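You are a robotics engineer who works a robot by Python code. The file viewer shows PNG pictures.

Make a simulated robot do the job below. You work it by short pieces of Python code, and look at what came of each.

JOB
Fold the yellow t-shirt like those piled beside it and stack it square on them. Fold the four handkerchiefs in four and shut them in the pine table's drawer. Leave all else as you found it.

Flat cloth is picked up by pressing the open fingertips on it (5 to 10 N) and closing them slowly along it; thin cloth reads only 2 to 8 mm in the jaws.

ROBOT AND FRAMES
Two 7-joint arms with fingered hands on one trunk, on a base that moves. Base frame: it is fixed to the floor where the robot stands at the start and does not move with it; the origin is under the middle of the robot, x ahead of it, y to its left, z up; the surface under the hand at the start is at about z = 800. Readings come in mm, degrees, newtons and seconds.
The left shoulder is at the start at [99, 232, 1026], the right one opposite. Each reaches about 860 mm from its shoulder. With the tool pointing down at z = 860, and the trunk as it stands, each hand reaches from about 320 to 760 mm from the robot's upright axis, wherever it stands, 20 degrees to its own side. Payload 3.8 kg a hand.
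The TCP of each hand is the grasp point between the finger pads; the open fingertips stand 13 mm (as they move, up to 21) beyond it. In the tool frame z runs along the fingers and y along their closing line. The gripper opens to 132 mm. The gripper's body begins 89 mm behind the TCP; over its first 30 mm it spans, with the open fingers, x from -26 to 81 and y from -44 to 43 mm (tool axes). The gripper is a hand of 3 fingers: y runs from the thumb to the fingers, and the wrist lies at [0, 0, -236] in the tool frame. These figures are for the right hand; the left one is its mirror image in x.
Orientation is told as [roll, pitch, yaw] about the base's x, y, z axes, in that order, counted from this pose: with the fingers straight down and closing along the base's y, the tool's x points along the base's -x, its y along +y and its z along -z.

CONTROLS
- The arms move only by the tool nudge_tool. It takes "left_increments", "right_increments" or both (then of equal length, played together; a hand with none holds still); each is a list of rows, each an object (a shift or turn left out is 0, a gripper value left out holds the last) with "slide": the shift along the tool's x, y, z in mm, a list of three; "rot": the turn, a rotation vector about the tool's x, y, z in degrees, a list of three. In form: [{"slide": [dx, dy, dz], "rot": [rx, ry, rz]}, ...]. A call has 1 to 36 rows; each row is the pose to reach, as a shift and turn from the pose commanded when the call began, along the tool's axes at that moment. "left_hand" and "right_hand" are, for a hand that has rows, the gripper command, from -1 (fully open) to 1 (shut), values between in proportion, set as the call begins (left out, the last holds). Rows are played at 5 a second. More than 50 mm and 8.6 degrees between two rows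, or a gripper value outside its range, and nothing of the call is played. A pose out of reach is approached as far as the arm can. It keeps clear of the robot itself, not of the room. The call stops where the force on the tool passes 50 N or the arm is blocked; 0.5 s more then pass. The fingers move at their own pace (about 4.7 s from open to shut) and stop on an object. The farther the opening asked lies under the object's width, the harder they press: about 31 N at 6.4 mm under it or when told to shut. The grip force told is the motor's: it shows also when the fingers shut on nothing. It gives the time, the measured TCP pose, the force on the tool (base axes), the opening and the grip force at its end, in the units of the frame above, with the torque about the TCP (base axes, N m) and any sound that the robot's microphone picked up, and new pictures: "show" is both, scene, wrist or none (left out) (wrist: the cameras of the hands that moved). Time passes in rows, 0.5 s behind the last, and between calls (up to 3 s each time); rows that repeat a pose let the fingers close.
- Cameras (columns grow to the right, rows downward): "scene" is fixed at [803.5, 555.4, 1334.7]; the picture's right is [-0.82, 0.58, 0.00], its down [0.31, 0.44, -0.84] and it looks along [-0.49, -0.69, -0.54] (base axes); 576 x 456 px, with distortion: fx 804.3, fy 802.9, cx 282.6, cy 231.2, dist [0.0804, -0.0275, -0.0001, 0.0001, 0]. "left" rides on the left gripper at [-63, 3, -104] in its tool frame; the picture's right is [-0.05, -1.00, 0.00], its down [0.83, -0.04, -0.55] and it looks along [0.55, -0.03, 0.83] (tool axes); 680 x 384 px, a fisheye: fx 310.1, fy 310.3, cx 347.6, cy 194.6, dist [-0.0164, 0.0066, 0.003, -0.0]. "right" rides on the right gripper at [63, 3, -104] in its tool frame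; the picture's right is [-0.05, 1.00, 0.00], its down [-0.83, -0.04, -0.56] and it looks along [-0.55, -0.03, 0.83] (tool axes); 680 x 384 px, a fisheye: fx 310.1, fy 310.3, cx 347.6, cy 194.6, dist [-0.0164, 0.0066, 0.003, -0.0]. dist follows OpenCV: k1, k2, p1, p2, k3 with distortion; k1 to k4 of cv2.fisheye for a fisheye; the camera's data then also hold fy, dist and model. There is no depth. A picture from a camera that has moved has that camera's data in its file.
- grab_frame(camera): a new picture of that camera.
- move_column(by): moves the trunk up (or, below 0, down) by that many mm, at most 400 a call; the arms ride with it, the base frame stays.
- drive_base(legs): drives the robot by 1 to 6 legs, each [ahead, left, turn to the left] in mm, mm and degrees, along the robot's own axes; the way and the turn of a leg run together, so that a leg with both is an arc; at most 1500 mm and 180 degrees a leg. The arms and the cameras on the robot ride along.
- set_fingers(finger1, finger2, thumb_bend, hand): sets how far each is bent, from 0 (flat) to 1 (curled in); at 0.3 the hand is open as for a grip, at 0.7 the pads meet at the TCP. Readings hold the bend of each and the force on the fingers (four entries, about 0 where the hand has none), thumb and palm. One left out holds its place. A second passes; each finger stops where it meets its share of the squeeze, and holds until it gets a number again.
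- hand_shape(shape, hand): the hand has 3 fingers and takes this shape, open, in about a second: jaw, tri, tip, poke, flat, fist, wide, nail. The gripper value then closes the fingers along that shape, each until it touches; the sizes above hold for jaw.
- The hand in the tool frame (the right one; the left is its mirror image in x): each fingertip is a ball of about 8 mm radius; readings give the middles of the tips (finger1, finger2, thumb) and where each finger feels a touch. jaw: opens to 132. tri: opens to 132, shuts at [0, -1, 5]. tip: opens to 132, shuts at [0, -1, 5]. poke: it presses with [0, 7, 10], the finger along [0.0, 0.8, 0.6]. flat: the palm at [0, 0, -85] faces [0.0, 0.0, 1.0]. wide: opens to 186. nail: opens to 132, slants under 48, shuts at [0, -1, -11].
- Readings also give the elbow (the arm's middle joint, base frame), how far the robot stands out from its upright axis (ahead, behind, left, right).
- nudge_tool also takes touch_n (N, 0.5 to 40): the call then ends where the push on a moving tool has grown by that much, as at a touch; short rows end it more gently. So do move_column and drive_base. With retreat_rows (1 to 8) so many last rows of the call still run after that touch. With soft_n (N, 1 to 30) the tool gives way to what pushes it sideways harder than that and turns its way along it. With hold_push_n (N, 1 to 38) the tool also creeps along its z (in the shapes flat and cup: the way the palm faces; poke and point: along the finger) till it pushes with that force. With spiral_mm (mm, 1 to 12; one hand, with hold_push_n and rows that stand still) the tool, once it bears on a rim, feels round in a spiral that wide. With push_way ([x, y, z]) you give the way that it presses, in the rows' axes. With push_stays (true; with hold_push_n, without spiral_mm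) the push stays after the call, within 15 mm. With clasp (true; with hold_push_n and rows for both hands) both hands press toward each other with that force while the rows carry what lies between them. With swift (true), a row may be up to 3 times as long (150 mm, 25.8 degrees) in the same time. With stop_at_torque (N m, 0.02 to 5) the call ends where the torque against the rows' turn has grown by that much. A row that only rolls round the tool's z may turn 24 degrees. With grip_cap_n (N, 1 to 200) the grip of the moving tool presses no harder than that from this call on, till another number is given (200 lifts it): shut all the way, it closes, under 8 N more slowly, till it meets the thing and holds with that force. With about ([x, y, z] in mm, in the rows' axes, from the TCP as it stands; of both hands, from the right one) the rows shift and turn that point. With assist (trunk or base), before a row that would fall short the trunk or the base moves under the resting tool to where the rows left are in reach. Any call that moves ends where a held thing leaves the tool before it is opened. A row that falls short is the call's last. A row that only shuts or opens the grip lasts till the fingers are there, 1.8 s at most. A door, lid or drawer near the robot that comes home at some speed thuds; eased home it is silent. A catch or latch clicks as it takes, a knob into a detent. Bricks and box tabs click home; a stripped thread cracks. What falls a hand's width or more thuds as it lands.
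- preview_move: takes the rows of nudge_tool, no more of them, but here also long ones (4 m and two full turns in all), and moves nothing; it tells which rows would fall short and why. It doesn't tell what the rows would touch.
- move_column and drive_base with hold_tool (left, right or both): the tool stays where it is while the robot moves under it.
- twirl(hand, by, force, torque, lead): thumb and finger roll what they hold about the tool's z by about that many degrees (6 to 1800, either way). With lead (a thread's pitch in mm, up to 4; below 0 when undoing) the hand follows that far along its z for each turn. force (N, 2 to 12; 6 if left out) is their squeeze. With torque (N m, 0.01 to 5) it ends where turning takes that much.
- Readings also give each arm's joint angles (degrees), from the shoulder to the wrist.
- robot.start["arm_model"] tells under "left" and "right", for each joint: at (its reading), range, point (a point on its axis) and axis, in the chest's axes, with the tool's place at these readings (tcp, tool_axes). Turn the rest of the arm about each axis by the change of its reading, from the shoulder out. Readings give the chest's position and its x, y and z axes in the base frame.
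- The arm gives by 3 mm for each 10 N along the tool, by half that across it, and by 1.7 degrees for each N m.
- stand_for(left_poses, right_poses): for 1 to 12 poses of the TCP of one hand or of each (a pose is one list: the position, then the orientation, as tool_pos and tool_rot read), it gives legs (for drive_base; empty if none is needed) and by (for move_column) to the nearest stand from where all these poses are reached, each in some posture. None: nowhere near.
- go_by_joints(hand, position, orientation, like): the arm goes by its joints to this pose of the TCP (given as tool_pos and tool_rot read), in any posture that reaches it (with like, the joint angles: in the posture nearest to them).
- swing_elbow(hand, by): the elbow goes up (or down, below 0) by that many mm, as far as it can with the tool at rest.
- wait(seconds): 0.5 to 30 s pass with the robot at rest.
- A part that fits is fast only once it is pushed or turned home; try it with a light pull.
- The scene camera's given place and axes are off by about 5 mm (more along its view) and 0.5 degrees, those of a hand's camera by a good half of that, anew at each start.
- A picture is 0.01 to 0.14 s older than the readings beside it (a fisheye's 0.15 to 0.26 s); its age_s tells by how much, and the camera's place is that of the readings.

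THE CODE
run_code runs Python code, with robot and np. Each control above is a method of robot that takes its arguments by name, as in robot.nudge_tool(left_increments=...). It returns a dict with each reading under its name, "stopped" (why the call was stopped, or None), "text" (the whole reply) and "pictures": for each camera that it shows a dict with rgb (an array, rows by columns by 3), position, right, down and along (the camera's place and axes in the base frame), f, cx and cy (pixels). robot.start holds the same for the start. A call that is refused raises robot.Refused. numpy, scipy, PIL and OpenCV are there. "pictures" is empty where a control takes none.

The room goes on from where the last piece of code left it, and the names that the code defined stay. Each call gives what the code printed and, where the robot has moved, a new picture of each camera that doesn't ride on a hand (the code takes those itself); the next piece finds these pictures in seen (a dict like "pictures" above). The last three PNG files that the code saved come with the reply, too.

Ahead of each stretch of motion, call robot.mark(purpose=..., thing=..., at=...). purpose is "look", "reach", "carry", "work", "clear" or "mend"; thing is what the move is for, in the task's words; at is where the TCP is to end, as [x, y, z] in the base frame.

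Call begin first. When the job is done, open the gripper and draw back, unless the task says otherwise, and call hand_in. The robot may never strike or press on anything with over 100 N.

Request:
begin()

```text
The code runs in /workdir/runs/start0.
time: 0.0
left_tool_pos: [523.4, 323.7, 968.7]
left_tool_rot: [0.3, -0.1, 0.0]
left_ft_force: [0.0, 0.0, 0.0]
left_moment: [0.0, 0.0, 0.0]
left_grip_width: 131.8
left_finger_force: 0.1
left_shape: jaw
left_bend: [0.3, 0.3, 0.3]
left_finger forces: [0.0, 0.0, 0.1, 0.0, 0.0, 0.0]
left_fingertips: [[-12.8, 74.0, 4.2], [12.5, 74.8, 5.2], [0.0, -74.8, 3.5]]
left_joint angles: [148.2, 86.3, -99.0, 93.3, -67.2, 97.7, -53.7]
left_elbow: [270.0, 475.0, 1154.1]
right_tool_pos: [477.5, -195.1, 1024.0]
right_tool_rot: [0.5, -0.1, 0.2]
right_ft_force: [0.0, 0.0, 0.0]
right_moment: [0.0, 0.0, 0.0]
right_grip_width: 131.8
right_finger_force: 0.2
right_shape: jaw
right_bend: [0.3, 0.3, 0.3]
right_finger forces: [0.1, 0.0, 0.0, 0.1, 0.1, 0.0]
right_fingertips: [[11.6, 74.1, 4.8], [-11.7, 73.9, 4.2], [0.4, -74.5, 3.9]]
right_joint angles: [154.2, 75.4, -91.7, 99.5, 121.7, -100.3, -33.0]
right_elbow: [299.1, -427.0, 1190.0]
trunk travel left (down, up): [-311.0, 171.0]
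robot x, y, heading: [-0.7, -1.1, 0.2]
stands out: [610.0, 290.0, 550.0, 500.0]
chest position: [53.6, 0.1, 1011.8]
chest axes: [[0.8495, 0.0, -0.5276], [0.0, 1.0, 0.0], [0.5276, 0.0, 0.8495]]
at 0 s; pictures: scene
```

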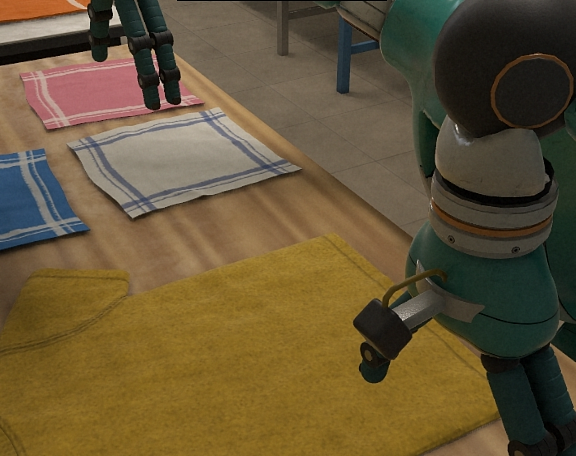

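```python
from PIL import Image
import cv2, json
print(robot.start.keys())
print(robot.start['arm_model'])
P={}
for c in ['scene','left','right']:
    r=robot.grab_frame(camera=c)
    p=r['pictures'][c]
    P[c]=p
    print(c,{k:v for k,v in p.items() if k!='rgb'})
    im=Image.fromarray(p['rgb']); im=im.resize((im.width*2,im.height*2),Image.LANCZOS); im.save(f'{c}0.png')
print(r['text'])
```

```text
dict_keys(['stopped', 'text', 'time', 'left_tool_pos', 'left_tool_rot', 'left_ft_force', 'left_moment', 'left_grip_width', 'left_finger_force', 'left_shape', 'left_bend', 'left_finger forces', 'left_fingertips', 'left_joint angles', 'left_elbow', 'right_tool_pos', 'right_tool_rot', 'right_ft_force', 'right_moment', 'right_grip_width', 'right_finger_force', 'right_shape', 'right_bend', 'right_finger forces', 'right_fingertips', 'right_joint angles', 'right_elbow', 'trunk travel left (down, up)', 'robot x, y, heading', 'stands out', 'chest position', 'chest axes', 'pictures', 'arm_model'])
{'left': {'at': [148.23, 86.33, -99.02, 93.26, -67.2, 97.74, -53.69], 'range': [[-66.0, 170.0], [-23.0, 147.0], [-147.0, 147.0], [2.0, 144.0], [-164.0, 164.0], [-115.0, 115.0], [-172.0, 172.0]], 'point': [[20.0, 173.9, 0.0], [30.7, 231.8, 36.1], [48.9, 309.4, 90.7], [109.5, 474.7, 235.1], [173.9, 441.4, 303.6], [296.9, 322.4, 411.6], [326.0, 322.7, 364.9]], 'axis': [[0.0, -0.9553, -0.2955], [-0.8502, -0.1556, 0.503], [-0.1875, -0.8033, -0.5653], [0.7626, 0.2438, -0.5992], [-0.6075, 0.5883, -0.5337], [0.5005, 0.8053, 0.3179], [-0.5294, -0.0059, 0.8484]], 'slides': [False, False, False, False, False, False, False], 'tcp': [422.0, 323.8, 211.1], 'tool_axes': [[-0.8484, 0.0008, -0.5294], [-0.0024, 1.0, 0.0055], [0.5294, 0.0059, -0.8484]]}, 'right': {'at': [154.16, 75.41, -91.73, 99.47, 121.75,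 -100.25, -33.03], 'range': [[-66.0, 170.0], [-23.0, 147.0], [-147.0, 147.0], [2.0, 144.0], [-164.0, 164.0], [-115.0, 115.0], [-172.0, 172.0]], 'point': [[20.0, -173.9, 0.0], [28.9, -231.5, 37.0], [51.1, -296.5, 105.1], [114.6, -426.7, 280.6], [157.0, -364.2, 345.7], [228.7, -197.1, 434.6], [257.8, -196.6, 387.9]], 'axis': [[0.0, -0.9553, 0.2955], [0.9, -0.1288, -0.4163], [0.2295, -0.6721, 0.704], [-0.8884, 0.1508, 0.4336], [0.3544, 0.8257, 0.439], [0.7156, -0.5417, 0.4411], [0.5293, 0.0084, -0.8484]], 'slides': [False, False, False, False, False, False, False], 'tcp': [353.8, -195.1, 234.0], 'tool_axes': [[-0.8484, -0.0041, -0.5293], [-0.0079, 1.0, 0.0049], [0.5293, 0.0084, -0.8484]]}}
scene {'position': array([ 803.5,  555.4, 1334.7]), 'right': array([-0.8162,  0.5778,  0.    ]), 'down': array([ 0.3138,  0.4433, -0.8397]), 'along': array([-0.4852, -0.6853, -0.5431]), 'f': 804.3, 'cx': 282.6, 'cy': 231.2, 'fy': 802.9, 'dist': array([ 0.0804, -0.0275, -0.0001,  0.0001,  0.    ]), 'model': 'radial', 'age_s': 0.025}
left {'position': array([ 586.2,  327.3, 1071.8]), 'right': array([ 0.0509, -0.9987, -0.0062]), 'down': array([-0.8324, -0.0459,  0.5522]), 'along': array([-0.5518, -0.023 , -0.8336]), 'f': 310.1, 'cx': 347.6, 'cy': 194.6, 'fy': 310.3, 'dist': array([-0.0164,  0.0066,  0.003 , -0.    ]), 'model': 'fisheye', 'age_s': 0.182}
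right {'position': array([ 414.3, -193.8, 1129.6]), 'right': array([0.048 , 0.9988, 0.0088]), 'down': array([ 0.829 , -0.0447,  0.5576]), 'along': array([ 0.5573, -0.0194, -0.8301]), 'f': 310.1, 'cx': 347.6, 'cy': 194.6, 'fy': 310.3, 'dist': array([-0.0164,  0.0066,  0.003 , -0.    ]), 'model': 'fisheye', 'age_s': 0.213}
taken
at 0 s; pictures: scene0.png, left0.png, right0.png
```

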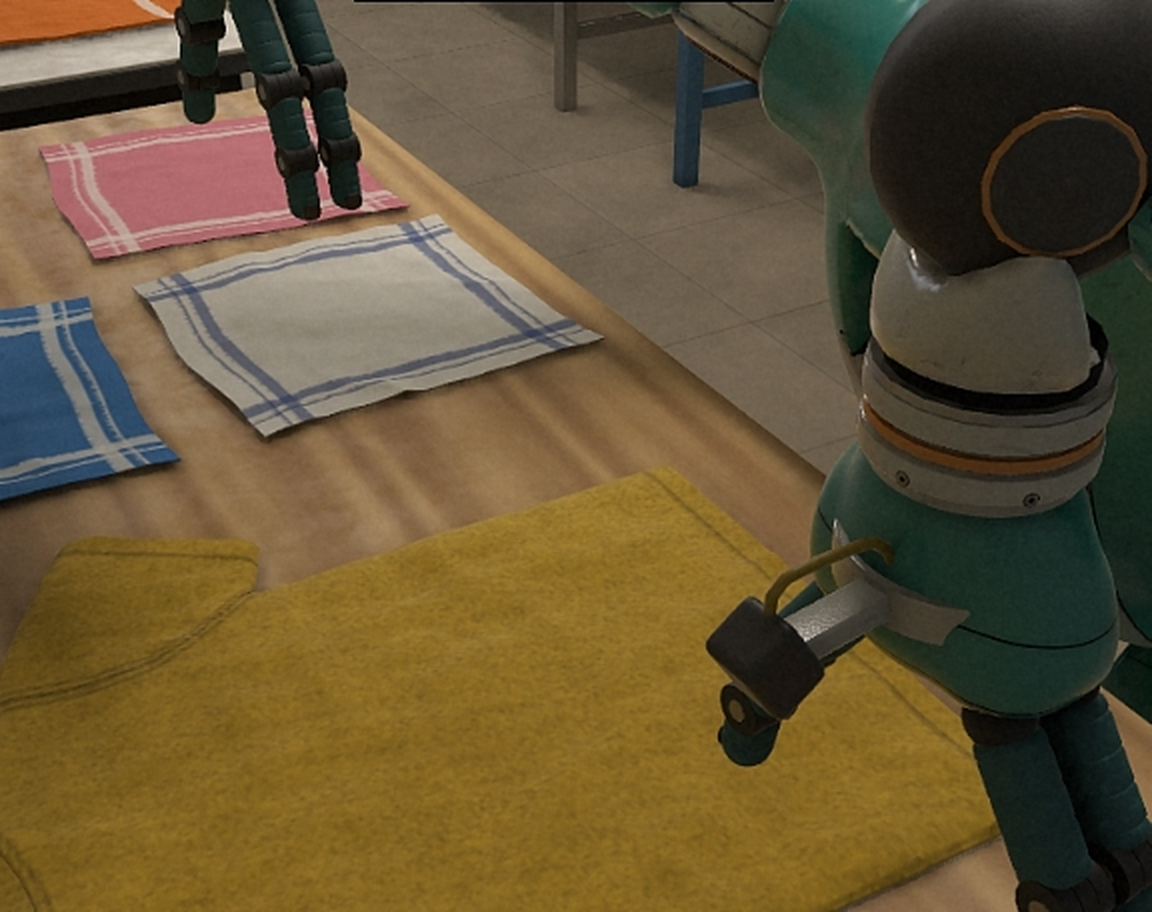

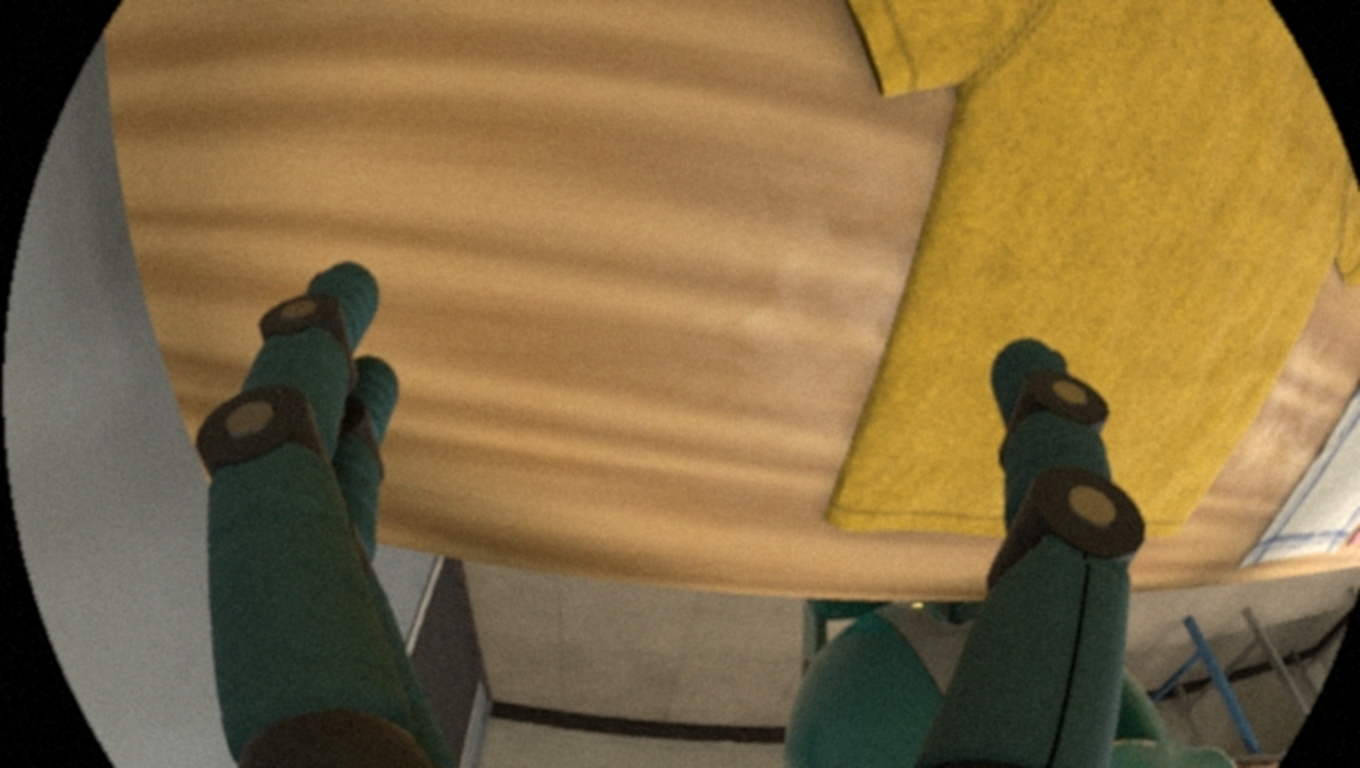

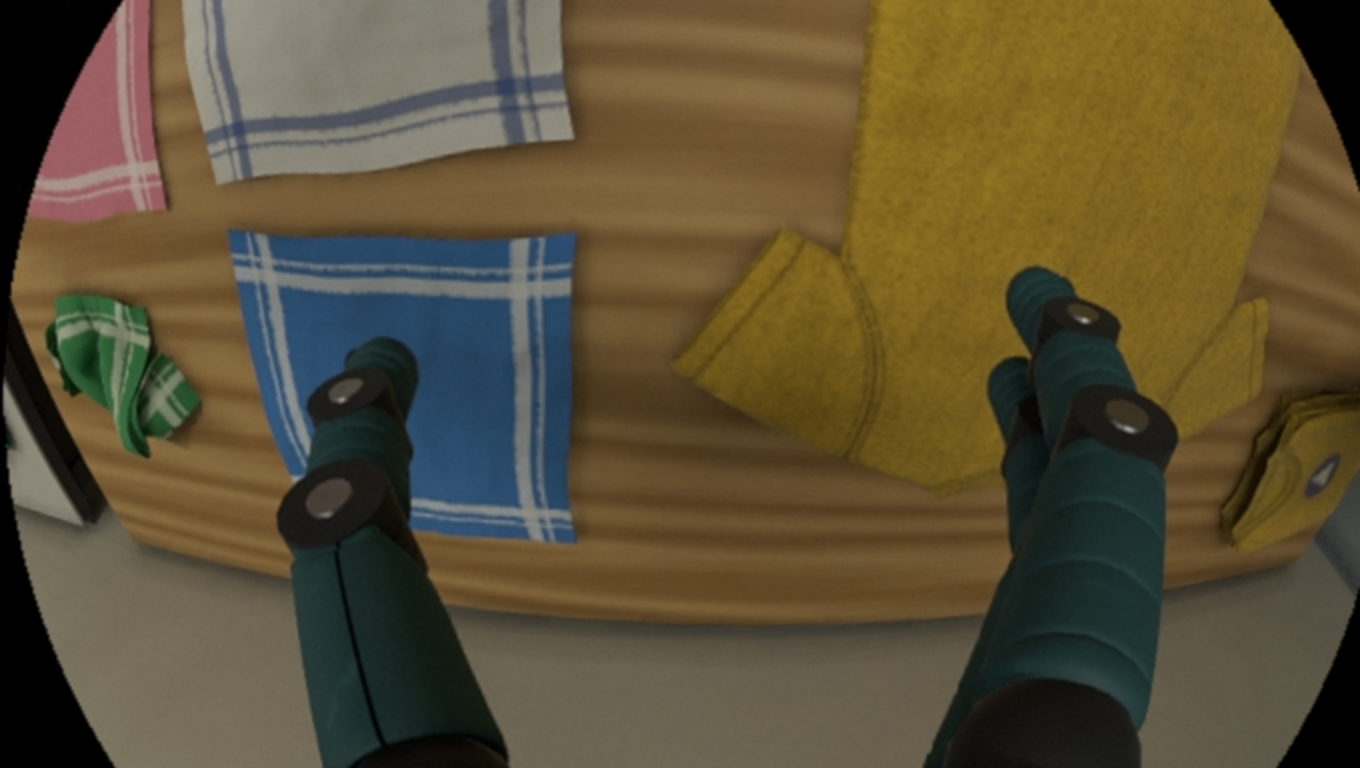

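```python
from PIL import ImageDraw
from scipy.spatial.transform import Rotation as Rot
def proj(p,X):
    X=np.asarray(X,float); d=X-p['position']
    x=d@p['right']; y=d@p['down']; z=d@p['along']
    k=p['dist']
    if p['model']=='fisheye':
        r=np.hypot(x,y)+1e-9; th=np.arctan2(r,z)
        td=th*(1+k[0]*th**2+k[1]*th**4+k[2]*th**6+k[3]*th**8)
        u=p['f']*td*x/r+p['cx']; v=p['fy']*td*y/r+p['cy']; ok=th<1.08
    else:
        zz=np.where(z>1,z,1); a=x/zz;b=y/zz;r2=a*a+b*b
        s=1+k[0]*r2+k[1]*r2**2+k[4]*r2**3
        u=p['f']*(a*s+2*k[2]*a*b+k[3]*(r2+2*a*a))+p['cx']; v=p['fy']*(b*s+k[2]*(r2+2*b*b)+2*k[3]*a*b)+p['cy']; ok=(z>1)&(r2<0.6)
    return u,v,ok
def ray(p,u,v):
    K=np.array([[p['f'],0,p['cx']],[0,p['fy'],p['cy']],[0,0,1]])
    if p['model']=='fisheye':
        a=(u-p['cx'])/p['f']; b=(v-p['cy'])/p['fy']; td=np.hypot(a,b)+1e-12; th=td;k=p['dist']
        for _ in range(20): th=td/(1+k[0]*th**2+k[1]*th**4+k[2]*th**6+k[3]*th**8)
        d=np.array([np.sin(th)*a/td,np.sin(th)*b/td,np.cos(th)])
    else:
        a,b=cv2.undistortPoints(np.array([[[u,v]]],float),K,np.array(p['dist']))[0,0]; d=np.array([a,b,1])
    d=d[0]*p['right']+d[1]*p['down']+d[2]*p['along']
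    return d/np.linalg.norm(d)
def unproj(p,u,v,z=800):
    d=ray(p,u,v); return p['position']+d*(z-p['position'][2])/d[2]
def tri(obs):
    A=np.zeros((3,3));b=np.zeros(3)
    for p,u,v in obs:
        d=ray(p,u,v);M=np.eye(3)-np.outer(d,d);A+=M;b+=M@p['position']
    X=np.linalg.solve(A,b)
    return X,[np.linalg.norm(np.cross(X-p['position'],ray(p,u,v))) for p,u,v in obs]
def ortho(p,xr=(200,1100),yr=(-900,800),z=800,s=0.8,grid=100,name=None,gain=1.0,pts=None):
    # up = +x, left = +y
    H=int((xr[1]-xr[0])*s);W=int((yr[1]-yr[0])*s)
    xs=xr[1]-np.arange(H)/s; ys=yr[1]-np.arange(W)/s
    X=np.stack(np.broadcast_arrays(xs[:,None],ys[None,:],np.array(float(z))),-1)
    u,v,ok=proj(p,X)
    im=cv2.remap(p['rgb'],u.astype(np.float32),v.astype(np.float32),cv2.INTER_CUBIC)
    im[~ok]=0
    im=np.clip(im*gain,0,255).astype(np.uint8)
    I=Image.fromarray(im)
    if grid:
        D=ImageDraw.Draw(I,'RGBA')
        for x in range(int(np.ceil(xr[0]/grid))*grid,int(xr[1])+1,grid):
            r=(xr[1]-x)*s; D.line([(0,r),(W,r)],fill=(255,255,255,60)); D.text((2,r),str(x),fill=(0,255,255,255))
        for y in range(int(np.ceil(yr[0]/grid))*grid,int(yr[1])+1,grid):
            c=(yr[1]-y)*s; D.line([(c,0),(c,H)],fill=(255,255,255,60)); D.text((c+2,2),str(y),fill=(0,255,255,255))
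        if pts is not None:
            for q in pts:
                c=(yr[1]-q[1])*s;r=(xr[1]-q[0])*s; D.ellipse([c-3,r-3,c+3,r+3],outline=(255,0,0,255))
    if name: I.save(name)
    return I
for c in P: ortho(P[c],name=f'o_{c}.png',gain=1.3)
```

```text
at 0 s; pictures: o_scene.png, o_left.png, o_right.png
```

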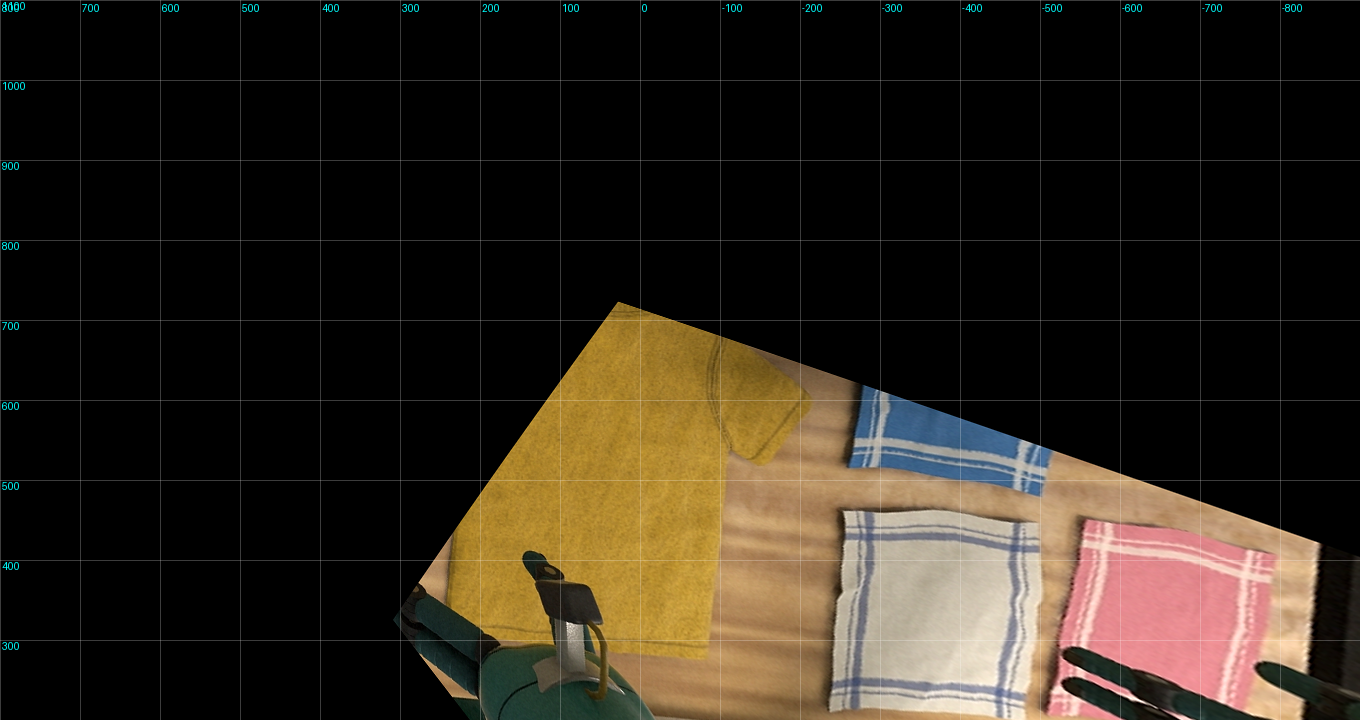

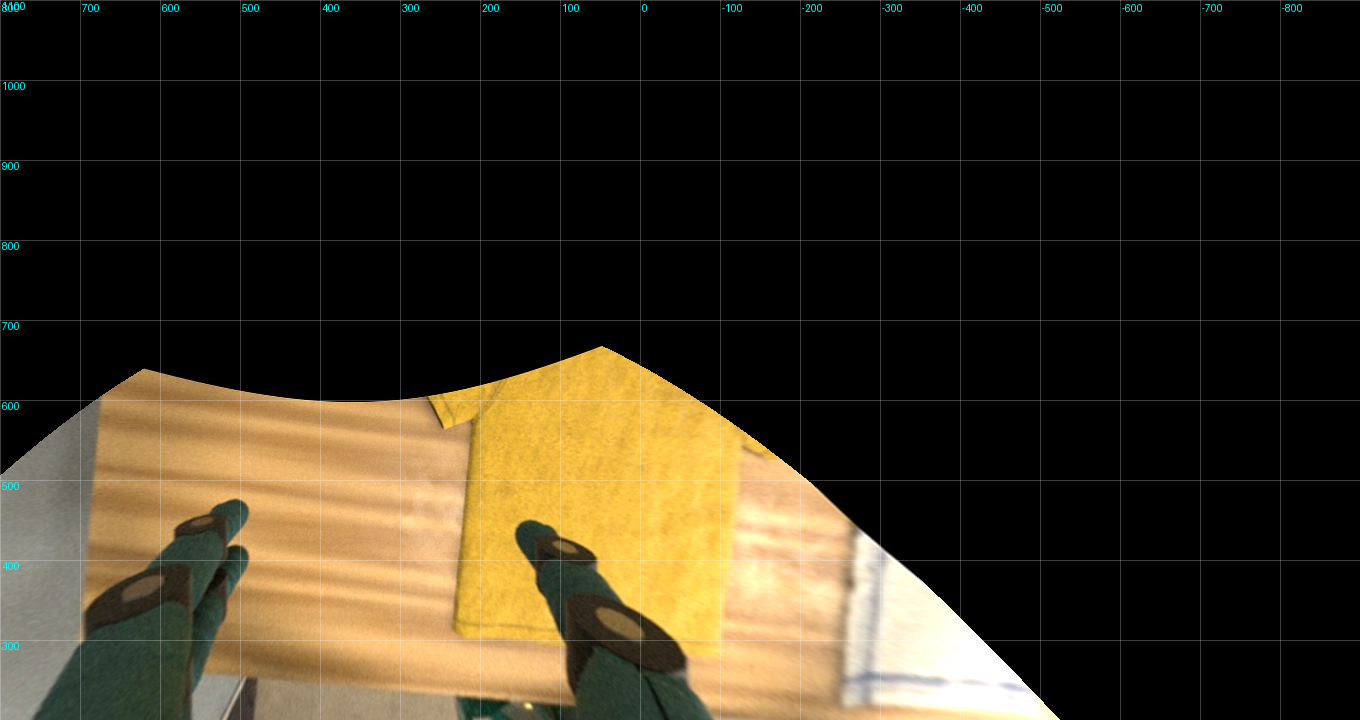

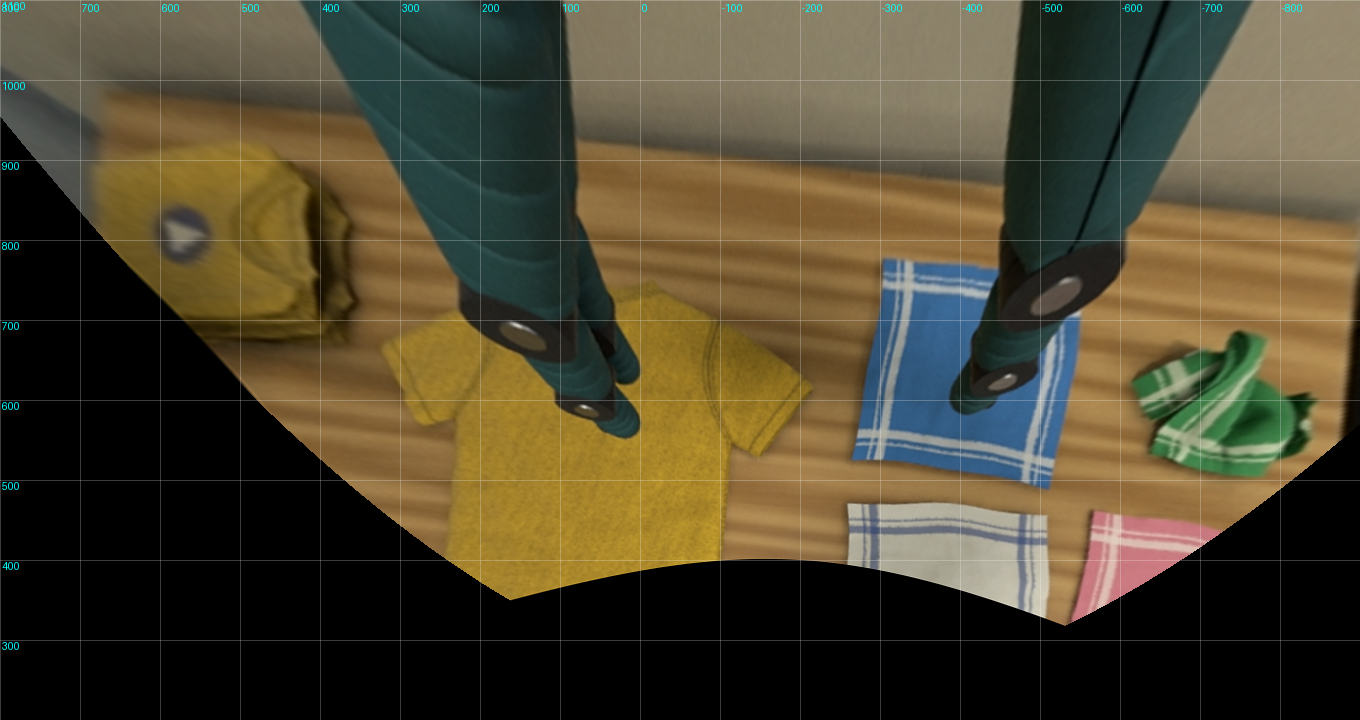

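```python
import time
R0=np.diag([-1.,1,-1])
def rpy2R(r): return Rot.from_euler('xyz',r,degrees=True).as_matrix()@R0
def R2rpy(R): return Rot.from_matrix(R@R0.T).as_euler('xyz',degrees=True)
S=dict(robot.start)
def upd(r):
    for k,v in r.items():
        if k not in('pictures',): S[k]=v
    return r
def pose(h): return np.array(S[h+'_tool_pos'],float),rpy2R(S[h+'_tool_rot'])
def avg(c,n=4):
    ps=[robot.grab_frame(camera=c)['pictures'][c] for _ in range(n)]
    p=dict(ps[-1]); p['rgb']=np.mean([q['rgb'] for q in ps],0).round().astype(np.uint8); return p
def crop(p,box,s=4,name='c.png',gain=1.0):
    a=np.clip(p['rgb']*gain,0,255).astype(np.uint8)
    im=Image.fromarray(a).crop(box); im=im.resize((int(im.width*s),int(im.height*s)),Image.BICUBIC); im.save(name); return im
t=time.time()
A={c:avg(c) for c in P}
print(time.time()-t)
print(np.abs(A['right']['rgb'].astype(int)-P['right']['rgb']).mean())
crop(A['right'],(580,170,680,300),8,'a.png',1.5)
crop(A['scene'],(0,0,400,120),3.4,'b.png',1.5)
crop(A['left'],(150,250,680,384),2.6,'c.png',1.2)
# corners seen by scene and right
for nm,s_,r_ in [('white far-left',(266/2,436/2),(574/2,139/2)),('white far-right',(135/2,289/2),(217/2,184/2)),('blue near-left',(179/2,459/2),(577/2,234/2)),('blue near-right',(89/2,297/2),(229/2,230/2)),('pink far-left',(94/2,259/2),(166/2,210/2))]:
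    print(nm,tri([(P['scene'],*s_),(P['right'],*r_)]))
```

```text
4.564687967300415
7.789699499591503
white far-left (array([ 466.35583522, -254.59786373,  802.01254386]), [np.float64(5.8983112768440265), np.float64(5.89831127684414)])
white far-right (array([ 450.95173366, -497.00469416,  802.89277506]), [np.float64(7.277465575381321), np.float64(7.277465575381198)])
blue near-left (array([ 521.00764786, -259.2847401 ,  803.33423709]), [np.float64(5.105563569921272), np.float64(5.105563569921224)])
blue near-right (array([ 484.04710646, -496.2428048 ,  805.88826509]), [np.float64(6.032689236072109), np.float64(6.032689236072297)])
pink far-left (array([ 458.07985571, -551.42287165,  807.32100808]), [np.float64(6.134083522204115), np.float64(6.134083522204274)])
at 0 s; pictures: a.png, b.png, c.png
```

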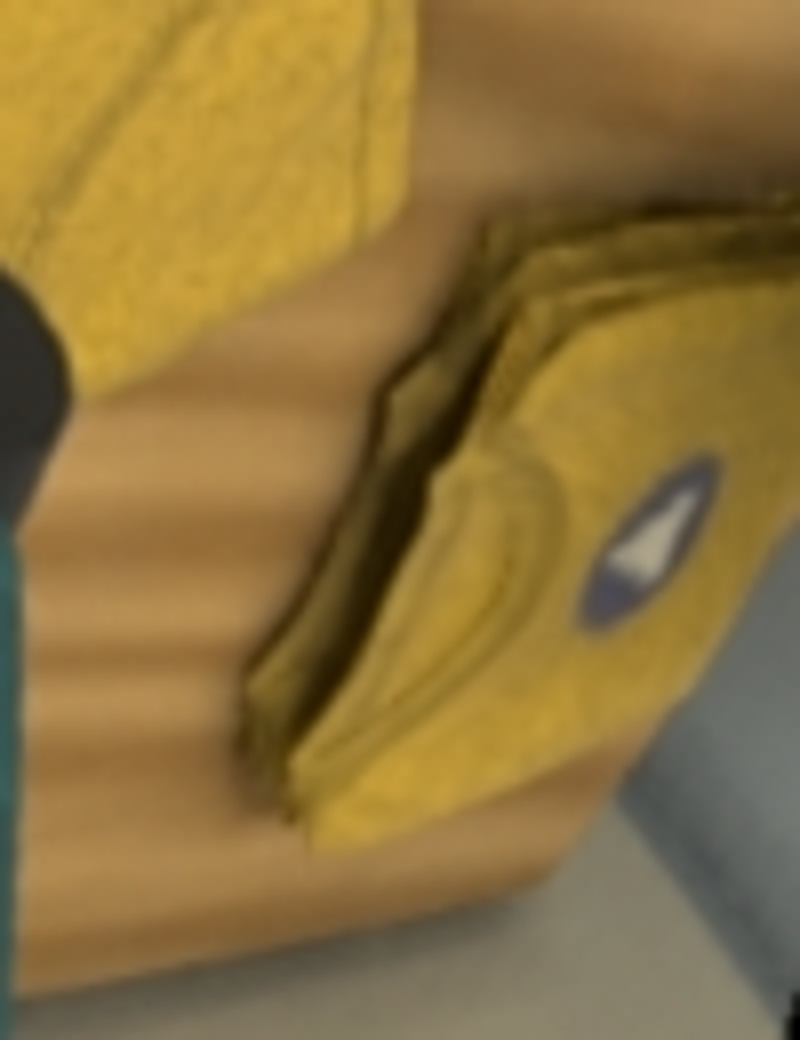

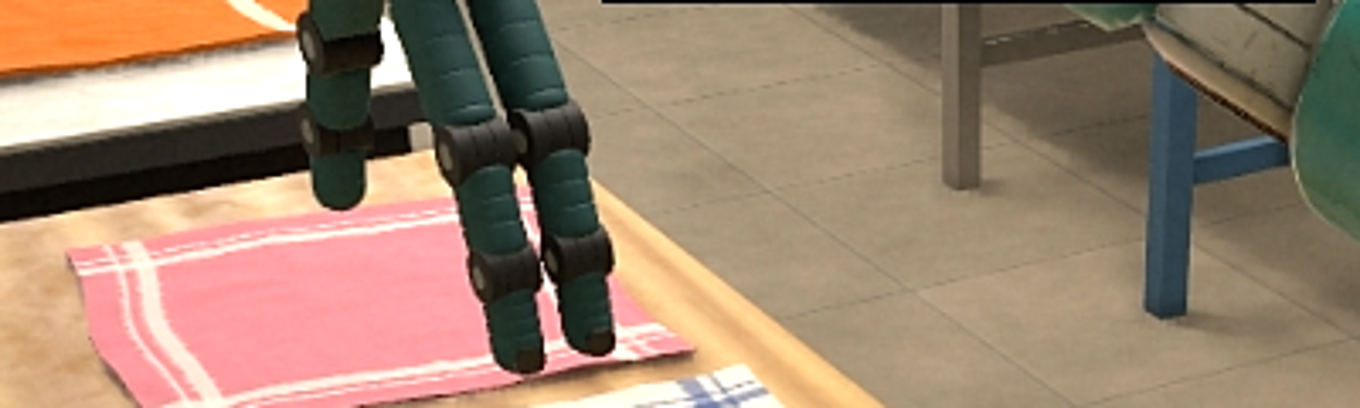

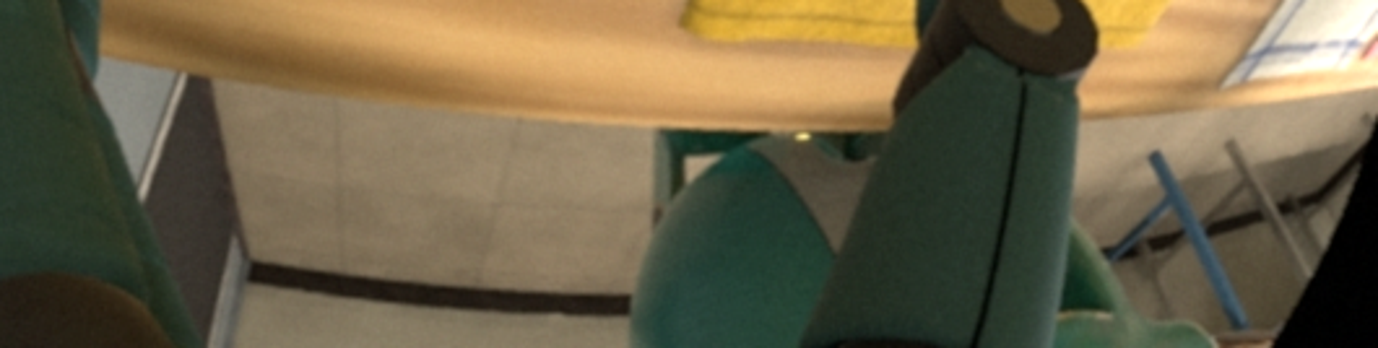

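```python
for uv in [(490/2,712/2),(465/2,565/2),(640/2,733/2),(780/2,742/2)]:
    print('floor',unproj(A['left'],*uv,z=0))
for uv in [(105/2,40/2),(125/2,220/2),(175/2,420/2),(380/2,548/2),(600/2,578/2),(900/2,600/2),(1200/2,590/2)]:
    print('table L',unproj(A['left'],*uv,z=800))
for uv in [(135/2,543/2),(600/2,620/2),(900/2,622/2),(1295/2,560/2),(15/2,300/2)]:
    print('table R',unproj(A['right'],*uv,z=800))
for uv in [(355/2,115/2),(600/2,300/2),(820/2,470/2),(0,132/2),(250/2,90/2)]:
    print('table S',unproj(A['scene'],*uv,z=800))
from scipy.spatial.transform import Slerp
from scipy.interpolate import CubicSpline, PchipInterpolator
def toR(r):
    r=np.asarray(r,float); return r if r.shape==(3,3) else rpy2R(r)
def rows_from(h,poses,start=None):
    p0,Rs=start if start is not None else pose(h)
    out=[]
    for p,R in poses:
        out.append({'slide':[float(x) for x in Rs.T@(np.asarray(p,float)-p0)],'rot':[float(x) for x in Rot.from_matrix(Rs.T@toR(R)).as_rotvec(degrees=True)]})
    return out
def path(h,way,n=None,step=38,astep=7.0,ease=True,start=None):
    """way: list of (pos,rot); smooth path through them from the present pose"""
    p0,Rs=start if start is not None else pose(h)
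    ps=[p0]+[np.asarray(w[0],float) for w in way]; Rm=[Rs]+[toR(w[1]) for w in way]
    c=[0]
    for i in range(1,len(ps)):
        a=np.degrees(Rot.from_matrix(Rm[i-1].T@Rm[i]).magnitude())
        c.append(c[-1]+max(np.linalg.norm(ps[i]-ps[i-1])/step,a/astep,1e-3))
    c=np.array(c)
    f=PchipInterpolator(c,np.array(ps)); sl=Slerp(c,Rot.from_matrix(Rm))
    def gen(n):
        t=np.arange(1,n+1)/n
        if ease: t=0.6*t+0.4*(1-np.cos(np.pi*t))/2
        t=np.clip(t*c[-1],0,c[-1]); return list(zip(f(t),sl(t).as_matrix()))
    if n is not None: return gen(n)
    n=max(1,int(np.ceil(c[-1])))
    while True:
        g=gen(n); q=[(p0,Rs)]+g
        if all(np.linalg.norm(q[i+1][0]-q[i][0])<min(48,step*1.25) and np.degrees(Rot.from_matrix(q[i][1].T@q[i+1][1]).magnitude())<min(8.4,astep*1.2) for i in range(n)): return g
        n+=1
def brief(r,hs=('left','right')):
    print('t',r.get('time'),'stopped',r.get('stopped'))
    for h in hs:
        print(' ',h,S[h+'_tool_pos'],S[h+'_tool_rot'],'F',S[h+'_ft_force'],'w',S[h+'_grip_width'],'gf',S[h+'_finger_force'],'elb',S[h+'_elbow'],'q',S[h+'_joint angles'])
def both(L=None,R=None,**k):
    n=max(len(path('left',L,**k)) if L else 0,len(path('right',R,**k)) if R else 0)
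    return (path('left',L,n=n,**k) if L else None),(path('right',R,n=n,**k) if R else None)
def play(Lp=None,Rp=None,lh=None,rh=None,quiet=False,**kw):
    a={}
    if Lp: a['left_increments']=rows_from('left',Lp)
    if Rp: a['right_increments']=rows_from('right',Rp)
    if lh is not None: a['left_hand']=lh
    if rh is not None: a['right_hand']=rh
    r=upd(robot.nudge_tool(**a,**kw))
    if not quiet: brief(r,[h for h,x in (('left',Lp),('right',Rp)) if x])
    return r
def go(L=None,R=None,lh=None,rh=None,step=38,astep=7.0,**kw):
    Lp,Rp=both(L,R,step=step,astep=astep)
    return play(Lp,Rp,lh,rh,**kw)
def prev(L=None,R=None):
    a={}
    if L: a['left_increments']=rows_from('left',L)
    if R: a['right_increments']=rows_from('right',R)
    r=robot.preview_move(**a); print(r['text']); return r
r=prev(L=[((640,440,1000),(0,-50,0))]); print(r.keys())
r=prev(L=[((630,295,812),(0,0,-4))],R=[((315,205,812),(0,0,-4))])
print(robot.stand_for(left_poses=[[630,295,812,0,0,-4],[600,-30,812,0,0,-4]],right_poses=[[315,205,812,0,0,-4],[305,100,812,0,0,-4]]))
```

```text
floor [-1717.76875867  1040.09844599     0.        ]
floor [-754.88912253  918.01397827    0.        ]
floor [-1775.59618269   433.67687165     0.        ]
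floor [-1846.63525056  -140.5676696      0.        ]
table L [628.14788336 671.17947801 800.        ]
table L [513.83285499 683.98577294 800.        ]
table L [357.40938551 706.06046123 800.        ]
table L [252.96129394 545.24877172 800.        ]
table L [245.55636684 377.85086472 800.        ]
table L [224.66635373 156.05103534 800.        ]
table L [ 188.08817866 -210.05449817  800.        ]
table R [ 825.32103795 -898.2468905   800.        ]
table R [ 886.65759406 -301.39215843  800.        ]
table R [919.63775447 -14.98208722 800.        ]
table R [986.86964688 668.98402359 800.        ]
table R [ 495.04139549 -859.68842046  800.        ]
table S [ 144.44330571 -707.55262253  800.        ]
table S [ 179.77784759 -281.91532619  800.        ]
table S [204.61415566 -23.08759085 800.        ]
table S [ 422.09783067 -845.78436387  800.        ]
table S [ 194.03873872 -820.25155825  800.        ]
every row is in reach
left fingertips at the last pose, as now bent (base frame): [[652.0, 514.0, 1006.0], [636.0, 514.0, 988.0], [643.0, 365.0, 997.0]]
dict_keys(['stopped', 'text', 'every row is in reach', 'left fingertips at the last pose, as now bent (base frame)', 'pictures'])
every row is in reach
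left fingertips at the last pose, as now bent (base frame): [[647.0, 368.0, 807.0], [623.0, 370.0, 807.0], [625.0, 220.0, 808.0]]
right fingertips at the last pose, as now bent (base frame): [[308.0, 279.0, 807.0], [332.0, 278.0, 807.0], [310.0, 130.0, 808.0]]
{'stopped': None, 'text': 'legs: [[75.0, 0.0, 0.0], [0.0, 0.0, -15.0]]\nby: 100.0', 'legs': [[75.0, 0.0, 0.0], [0.0, 0.0, -15.0]], 'by': 100.0, 'pictures': {}}
at 0 s; pictures: scene
```

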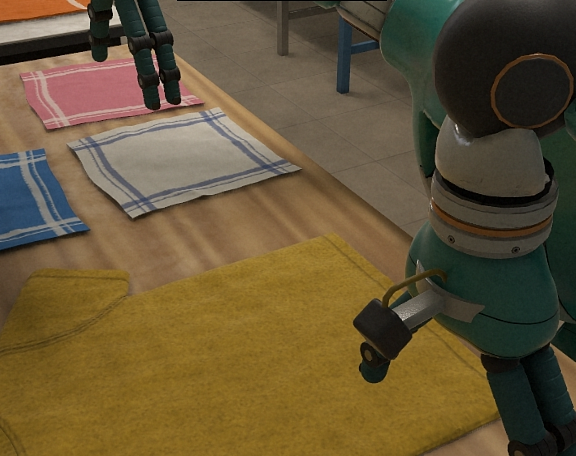

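```python
robot.mark(purpose='look',thing='pile of folded t-shirts',at=[660,440,1000])
r=go(L=[((660,440,1000),(0,-45,0))])
L1=avg('left')
crop(L1,(0,0,680,384),2,'a.png')
ortho(L1,xr=(500,1000),yr=(150,750),z=835,s=2,grid=50,name='b.png')
```

```text
t 1.9 stopped None
  left [659.8, 439.8, 999.6] [-0.1, -44.7, -0.1] F [-0.2, 0.2, 0.4] w 131.8 gf 0.2 elb [209.9, 521.8, 1118.1] q [139.1, 101.0, -95.1, 93.6, -90.9, 56.5, -64.5]
at 2 s; pictures: scene, a.png, b.png
```

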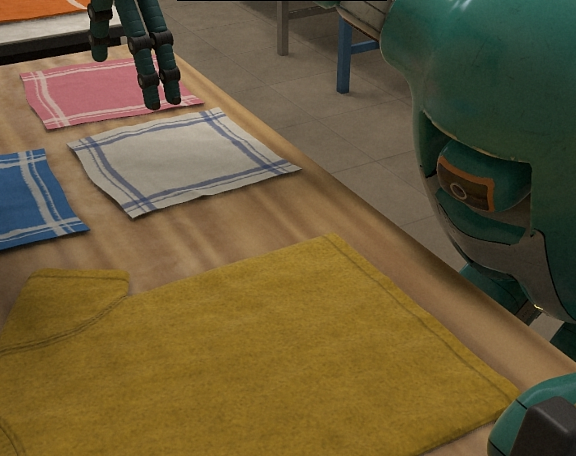

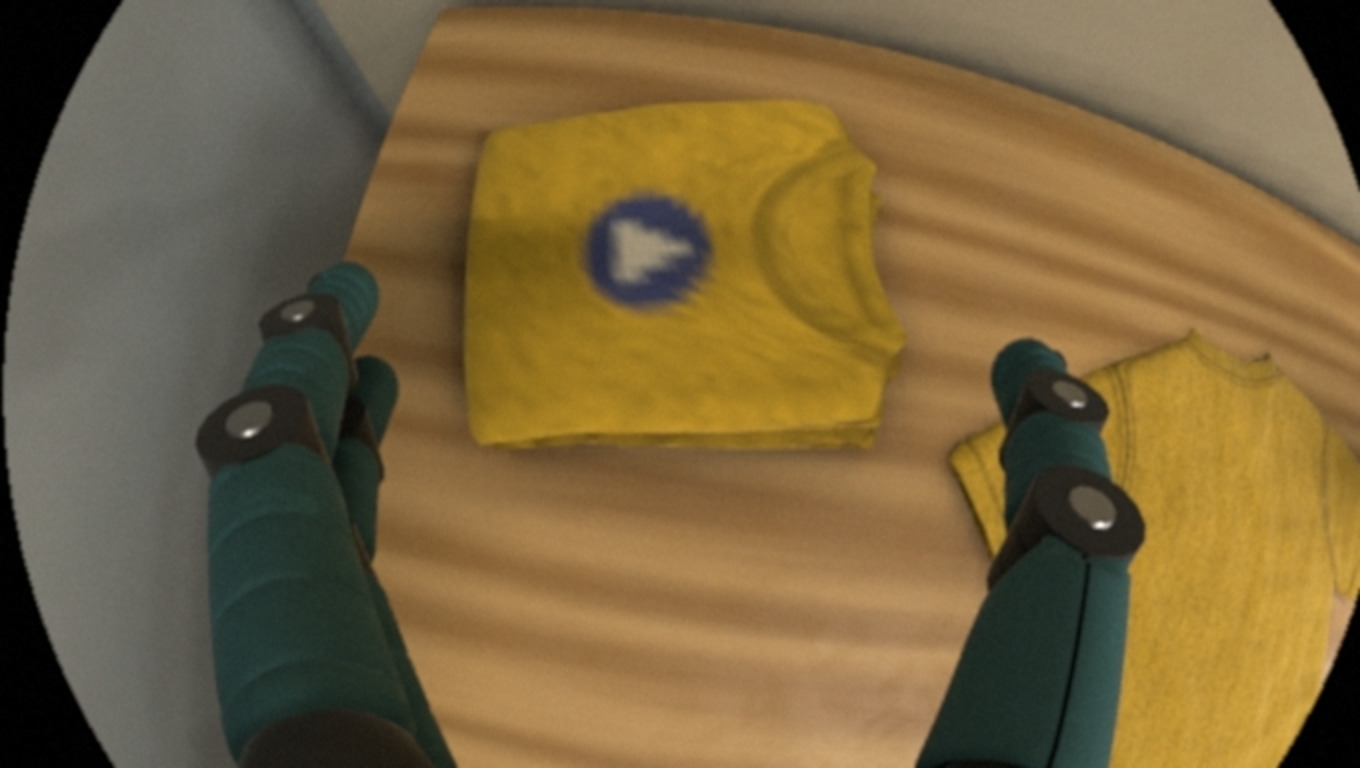

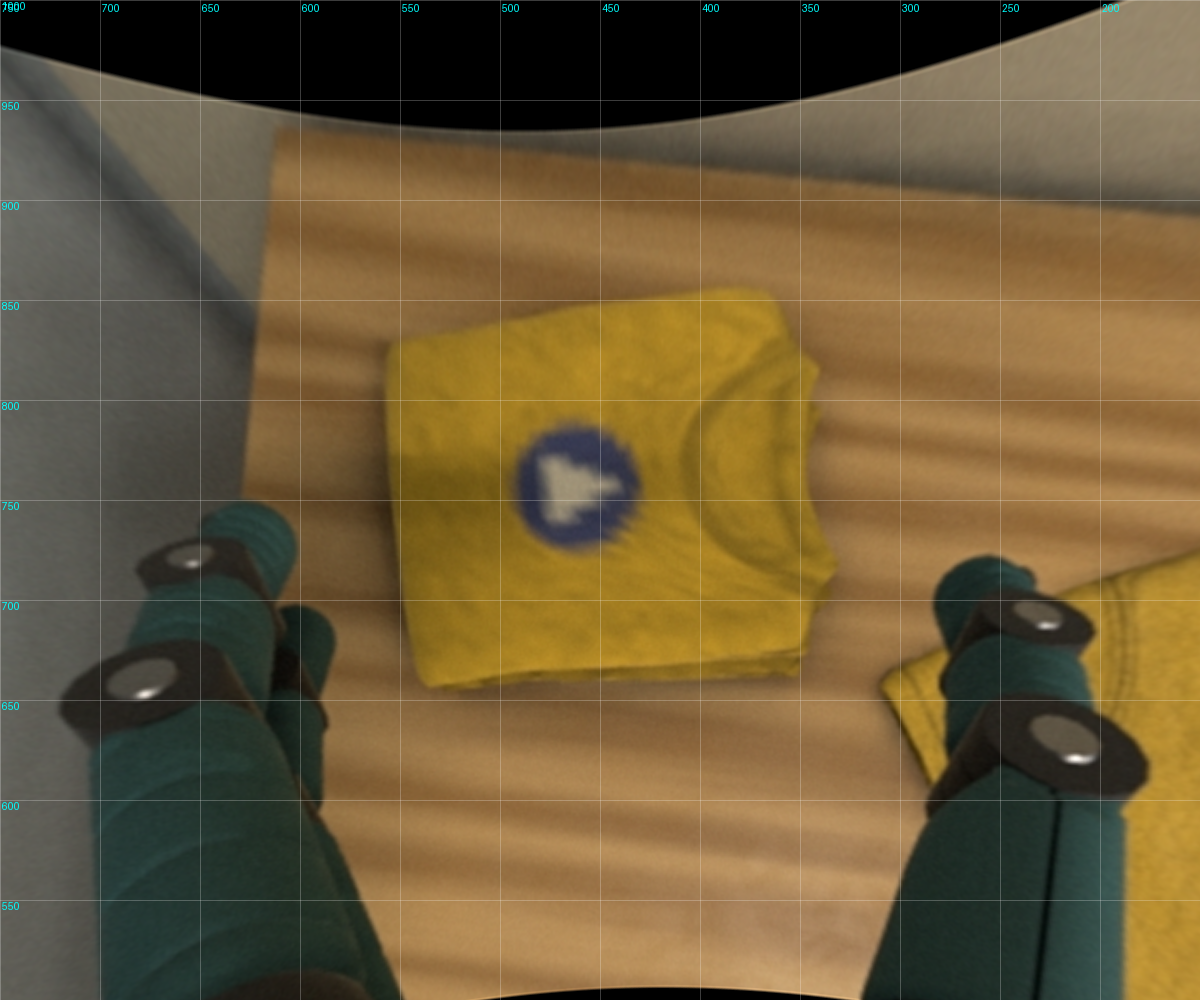

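```python
print('logo',tri([(A['right'],580+650/8-.5,170+543/8-.5),(L1,648/2-.5,250/2-.5)]))
print('near neck pt',tri([(A['right'],580+432/8-.5,170+478/8-.5),(L1,905/2-.5,340/2-.5)]))
print('far neck pt',tri([(A['right'],580+290/8-.5,170+765/8-.5),(L1,877/2-.5,168/2-.5)]))
print('near corner',tri([(A['right'],580+528/8-.5,170+298/8-.5),(L1,877/2-.5,420/2-.5)]))
print('sleeve tip',tri([(A['right'],580+405/8-.5,170+205/8-.5),(L1,950/2-.5,455/2-.5)]))
print('table corner',tri([(A['right'],580+545/8-.5,170+882/8-.5),(L1,442/2-.5,10/2-.5)]))
print('neck R',tri([(A['right'],938/2-.5,496/2-.5),(L1,1269/2-.5,353/2-.5)]))
S1=avg('scene')
ims=[ortho(p,xr=(230,800),yr=(-260,360),z=803,s=1.2,grid=50,gain=g) for p,g in ((A['right'],1.3),(A['left'],1),(L1,1),(S1,1.3))]
def tile(ims,nc,name):
    w=max(i.width for i in ims);h=max(i.height for i in ims);nr=(len(ims)+nc-1)//nc
    T=Image.new('RGB',(w*nc,h*nr))
    for k,i in enumerate(ims): T.paste(i,((k%nc)*w,(k//nc)*h))
    T.save(name)
tile(ims[:2],2,'a.png');tile(ims[2:],2,'b.png')
crop(L1,(220,30,470,240),5,'c.png',1.2)
```

```text
logo (array([750.04716612, 460.84155513, 847.43958783]), [np.float64(0.5821939618384967), np.float64(0.5821939618385448)])
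near neck pt (array([716.18919239, 333.28905237, 838.62160813]), [np.float64(0.8046671041837629), np.float64(0.8046671041834521)])
far neck pt (array([812.30890947, 341.875964  , 839.92237553]), [np.float64(0.5269539694993884), np.float64(0.5269539694994881)])
near corner (array([673.70281855, 348.46520299, 832.20028537]), [np.float64(2.664256421873687), np.float64(2.664256421873588)])
sleeve tip (array([657.88898018, 301.55057763, 815.03811127]), [np.float64(3.76214235260972), np.float64(3.7621423526100073)])
table corner (array([954.80207567, 622.2778081 , 817.57209291]), [np.float64(0.22045435624391777), np.float64(0.22045435624405085)])
neck R (array([740.45838997, -20.34434463, 806.10815994]), [np.float64(0.8334245475770806), np.float64(0.8334245475770785)])
at 2 s; pictures: a.png, b.png, c.png
```

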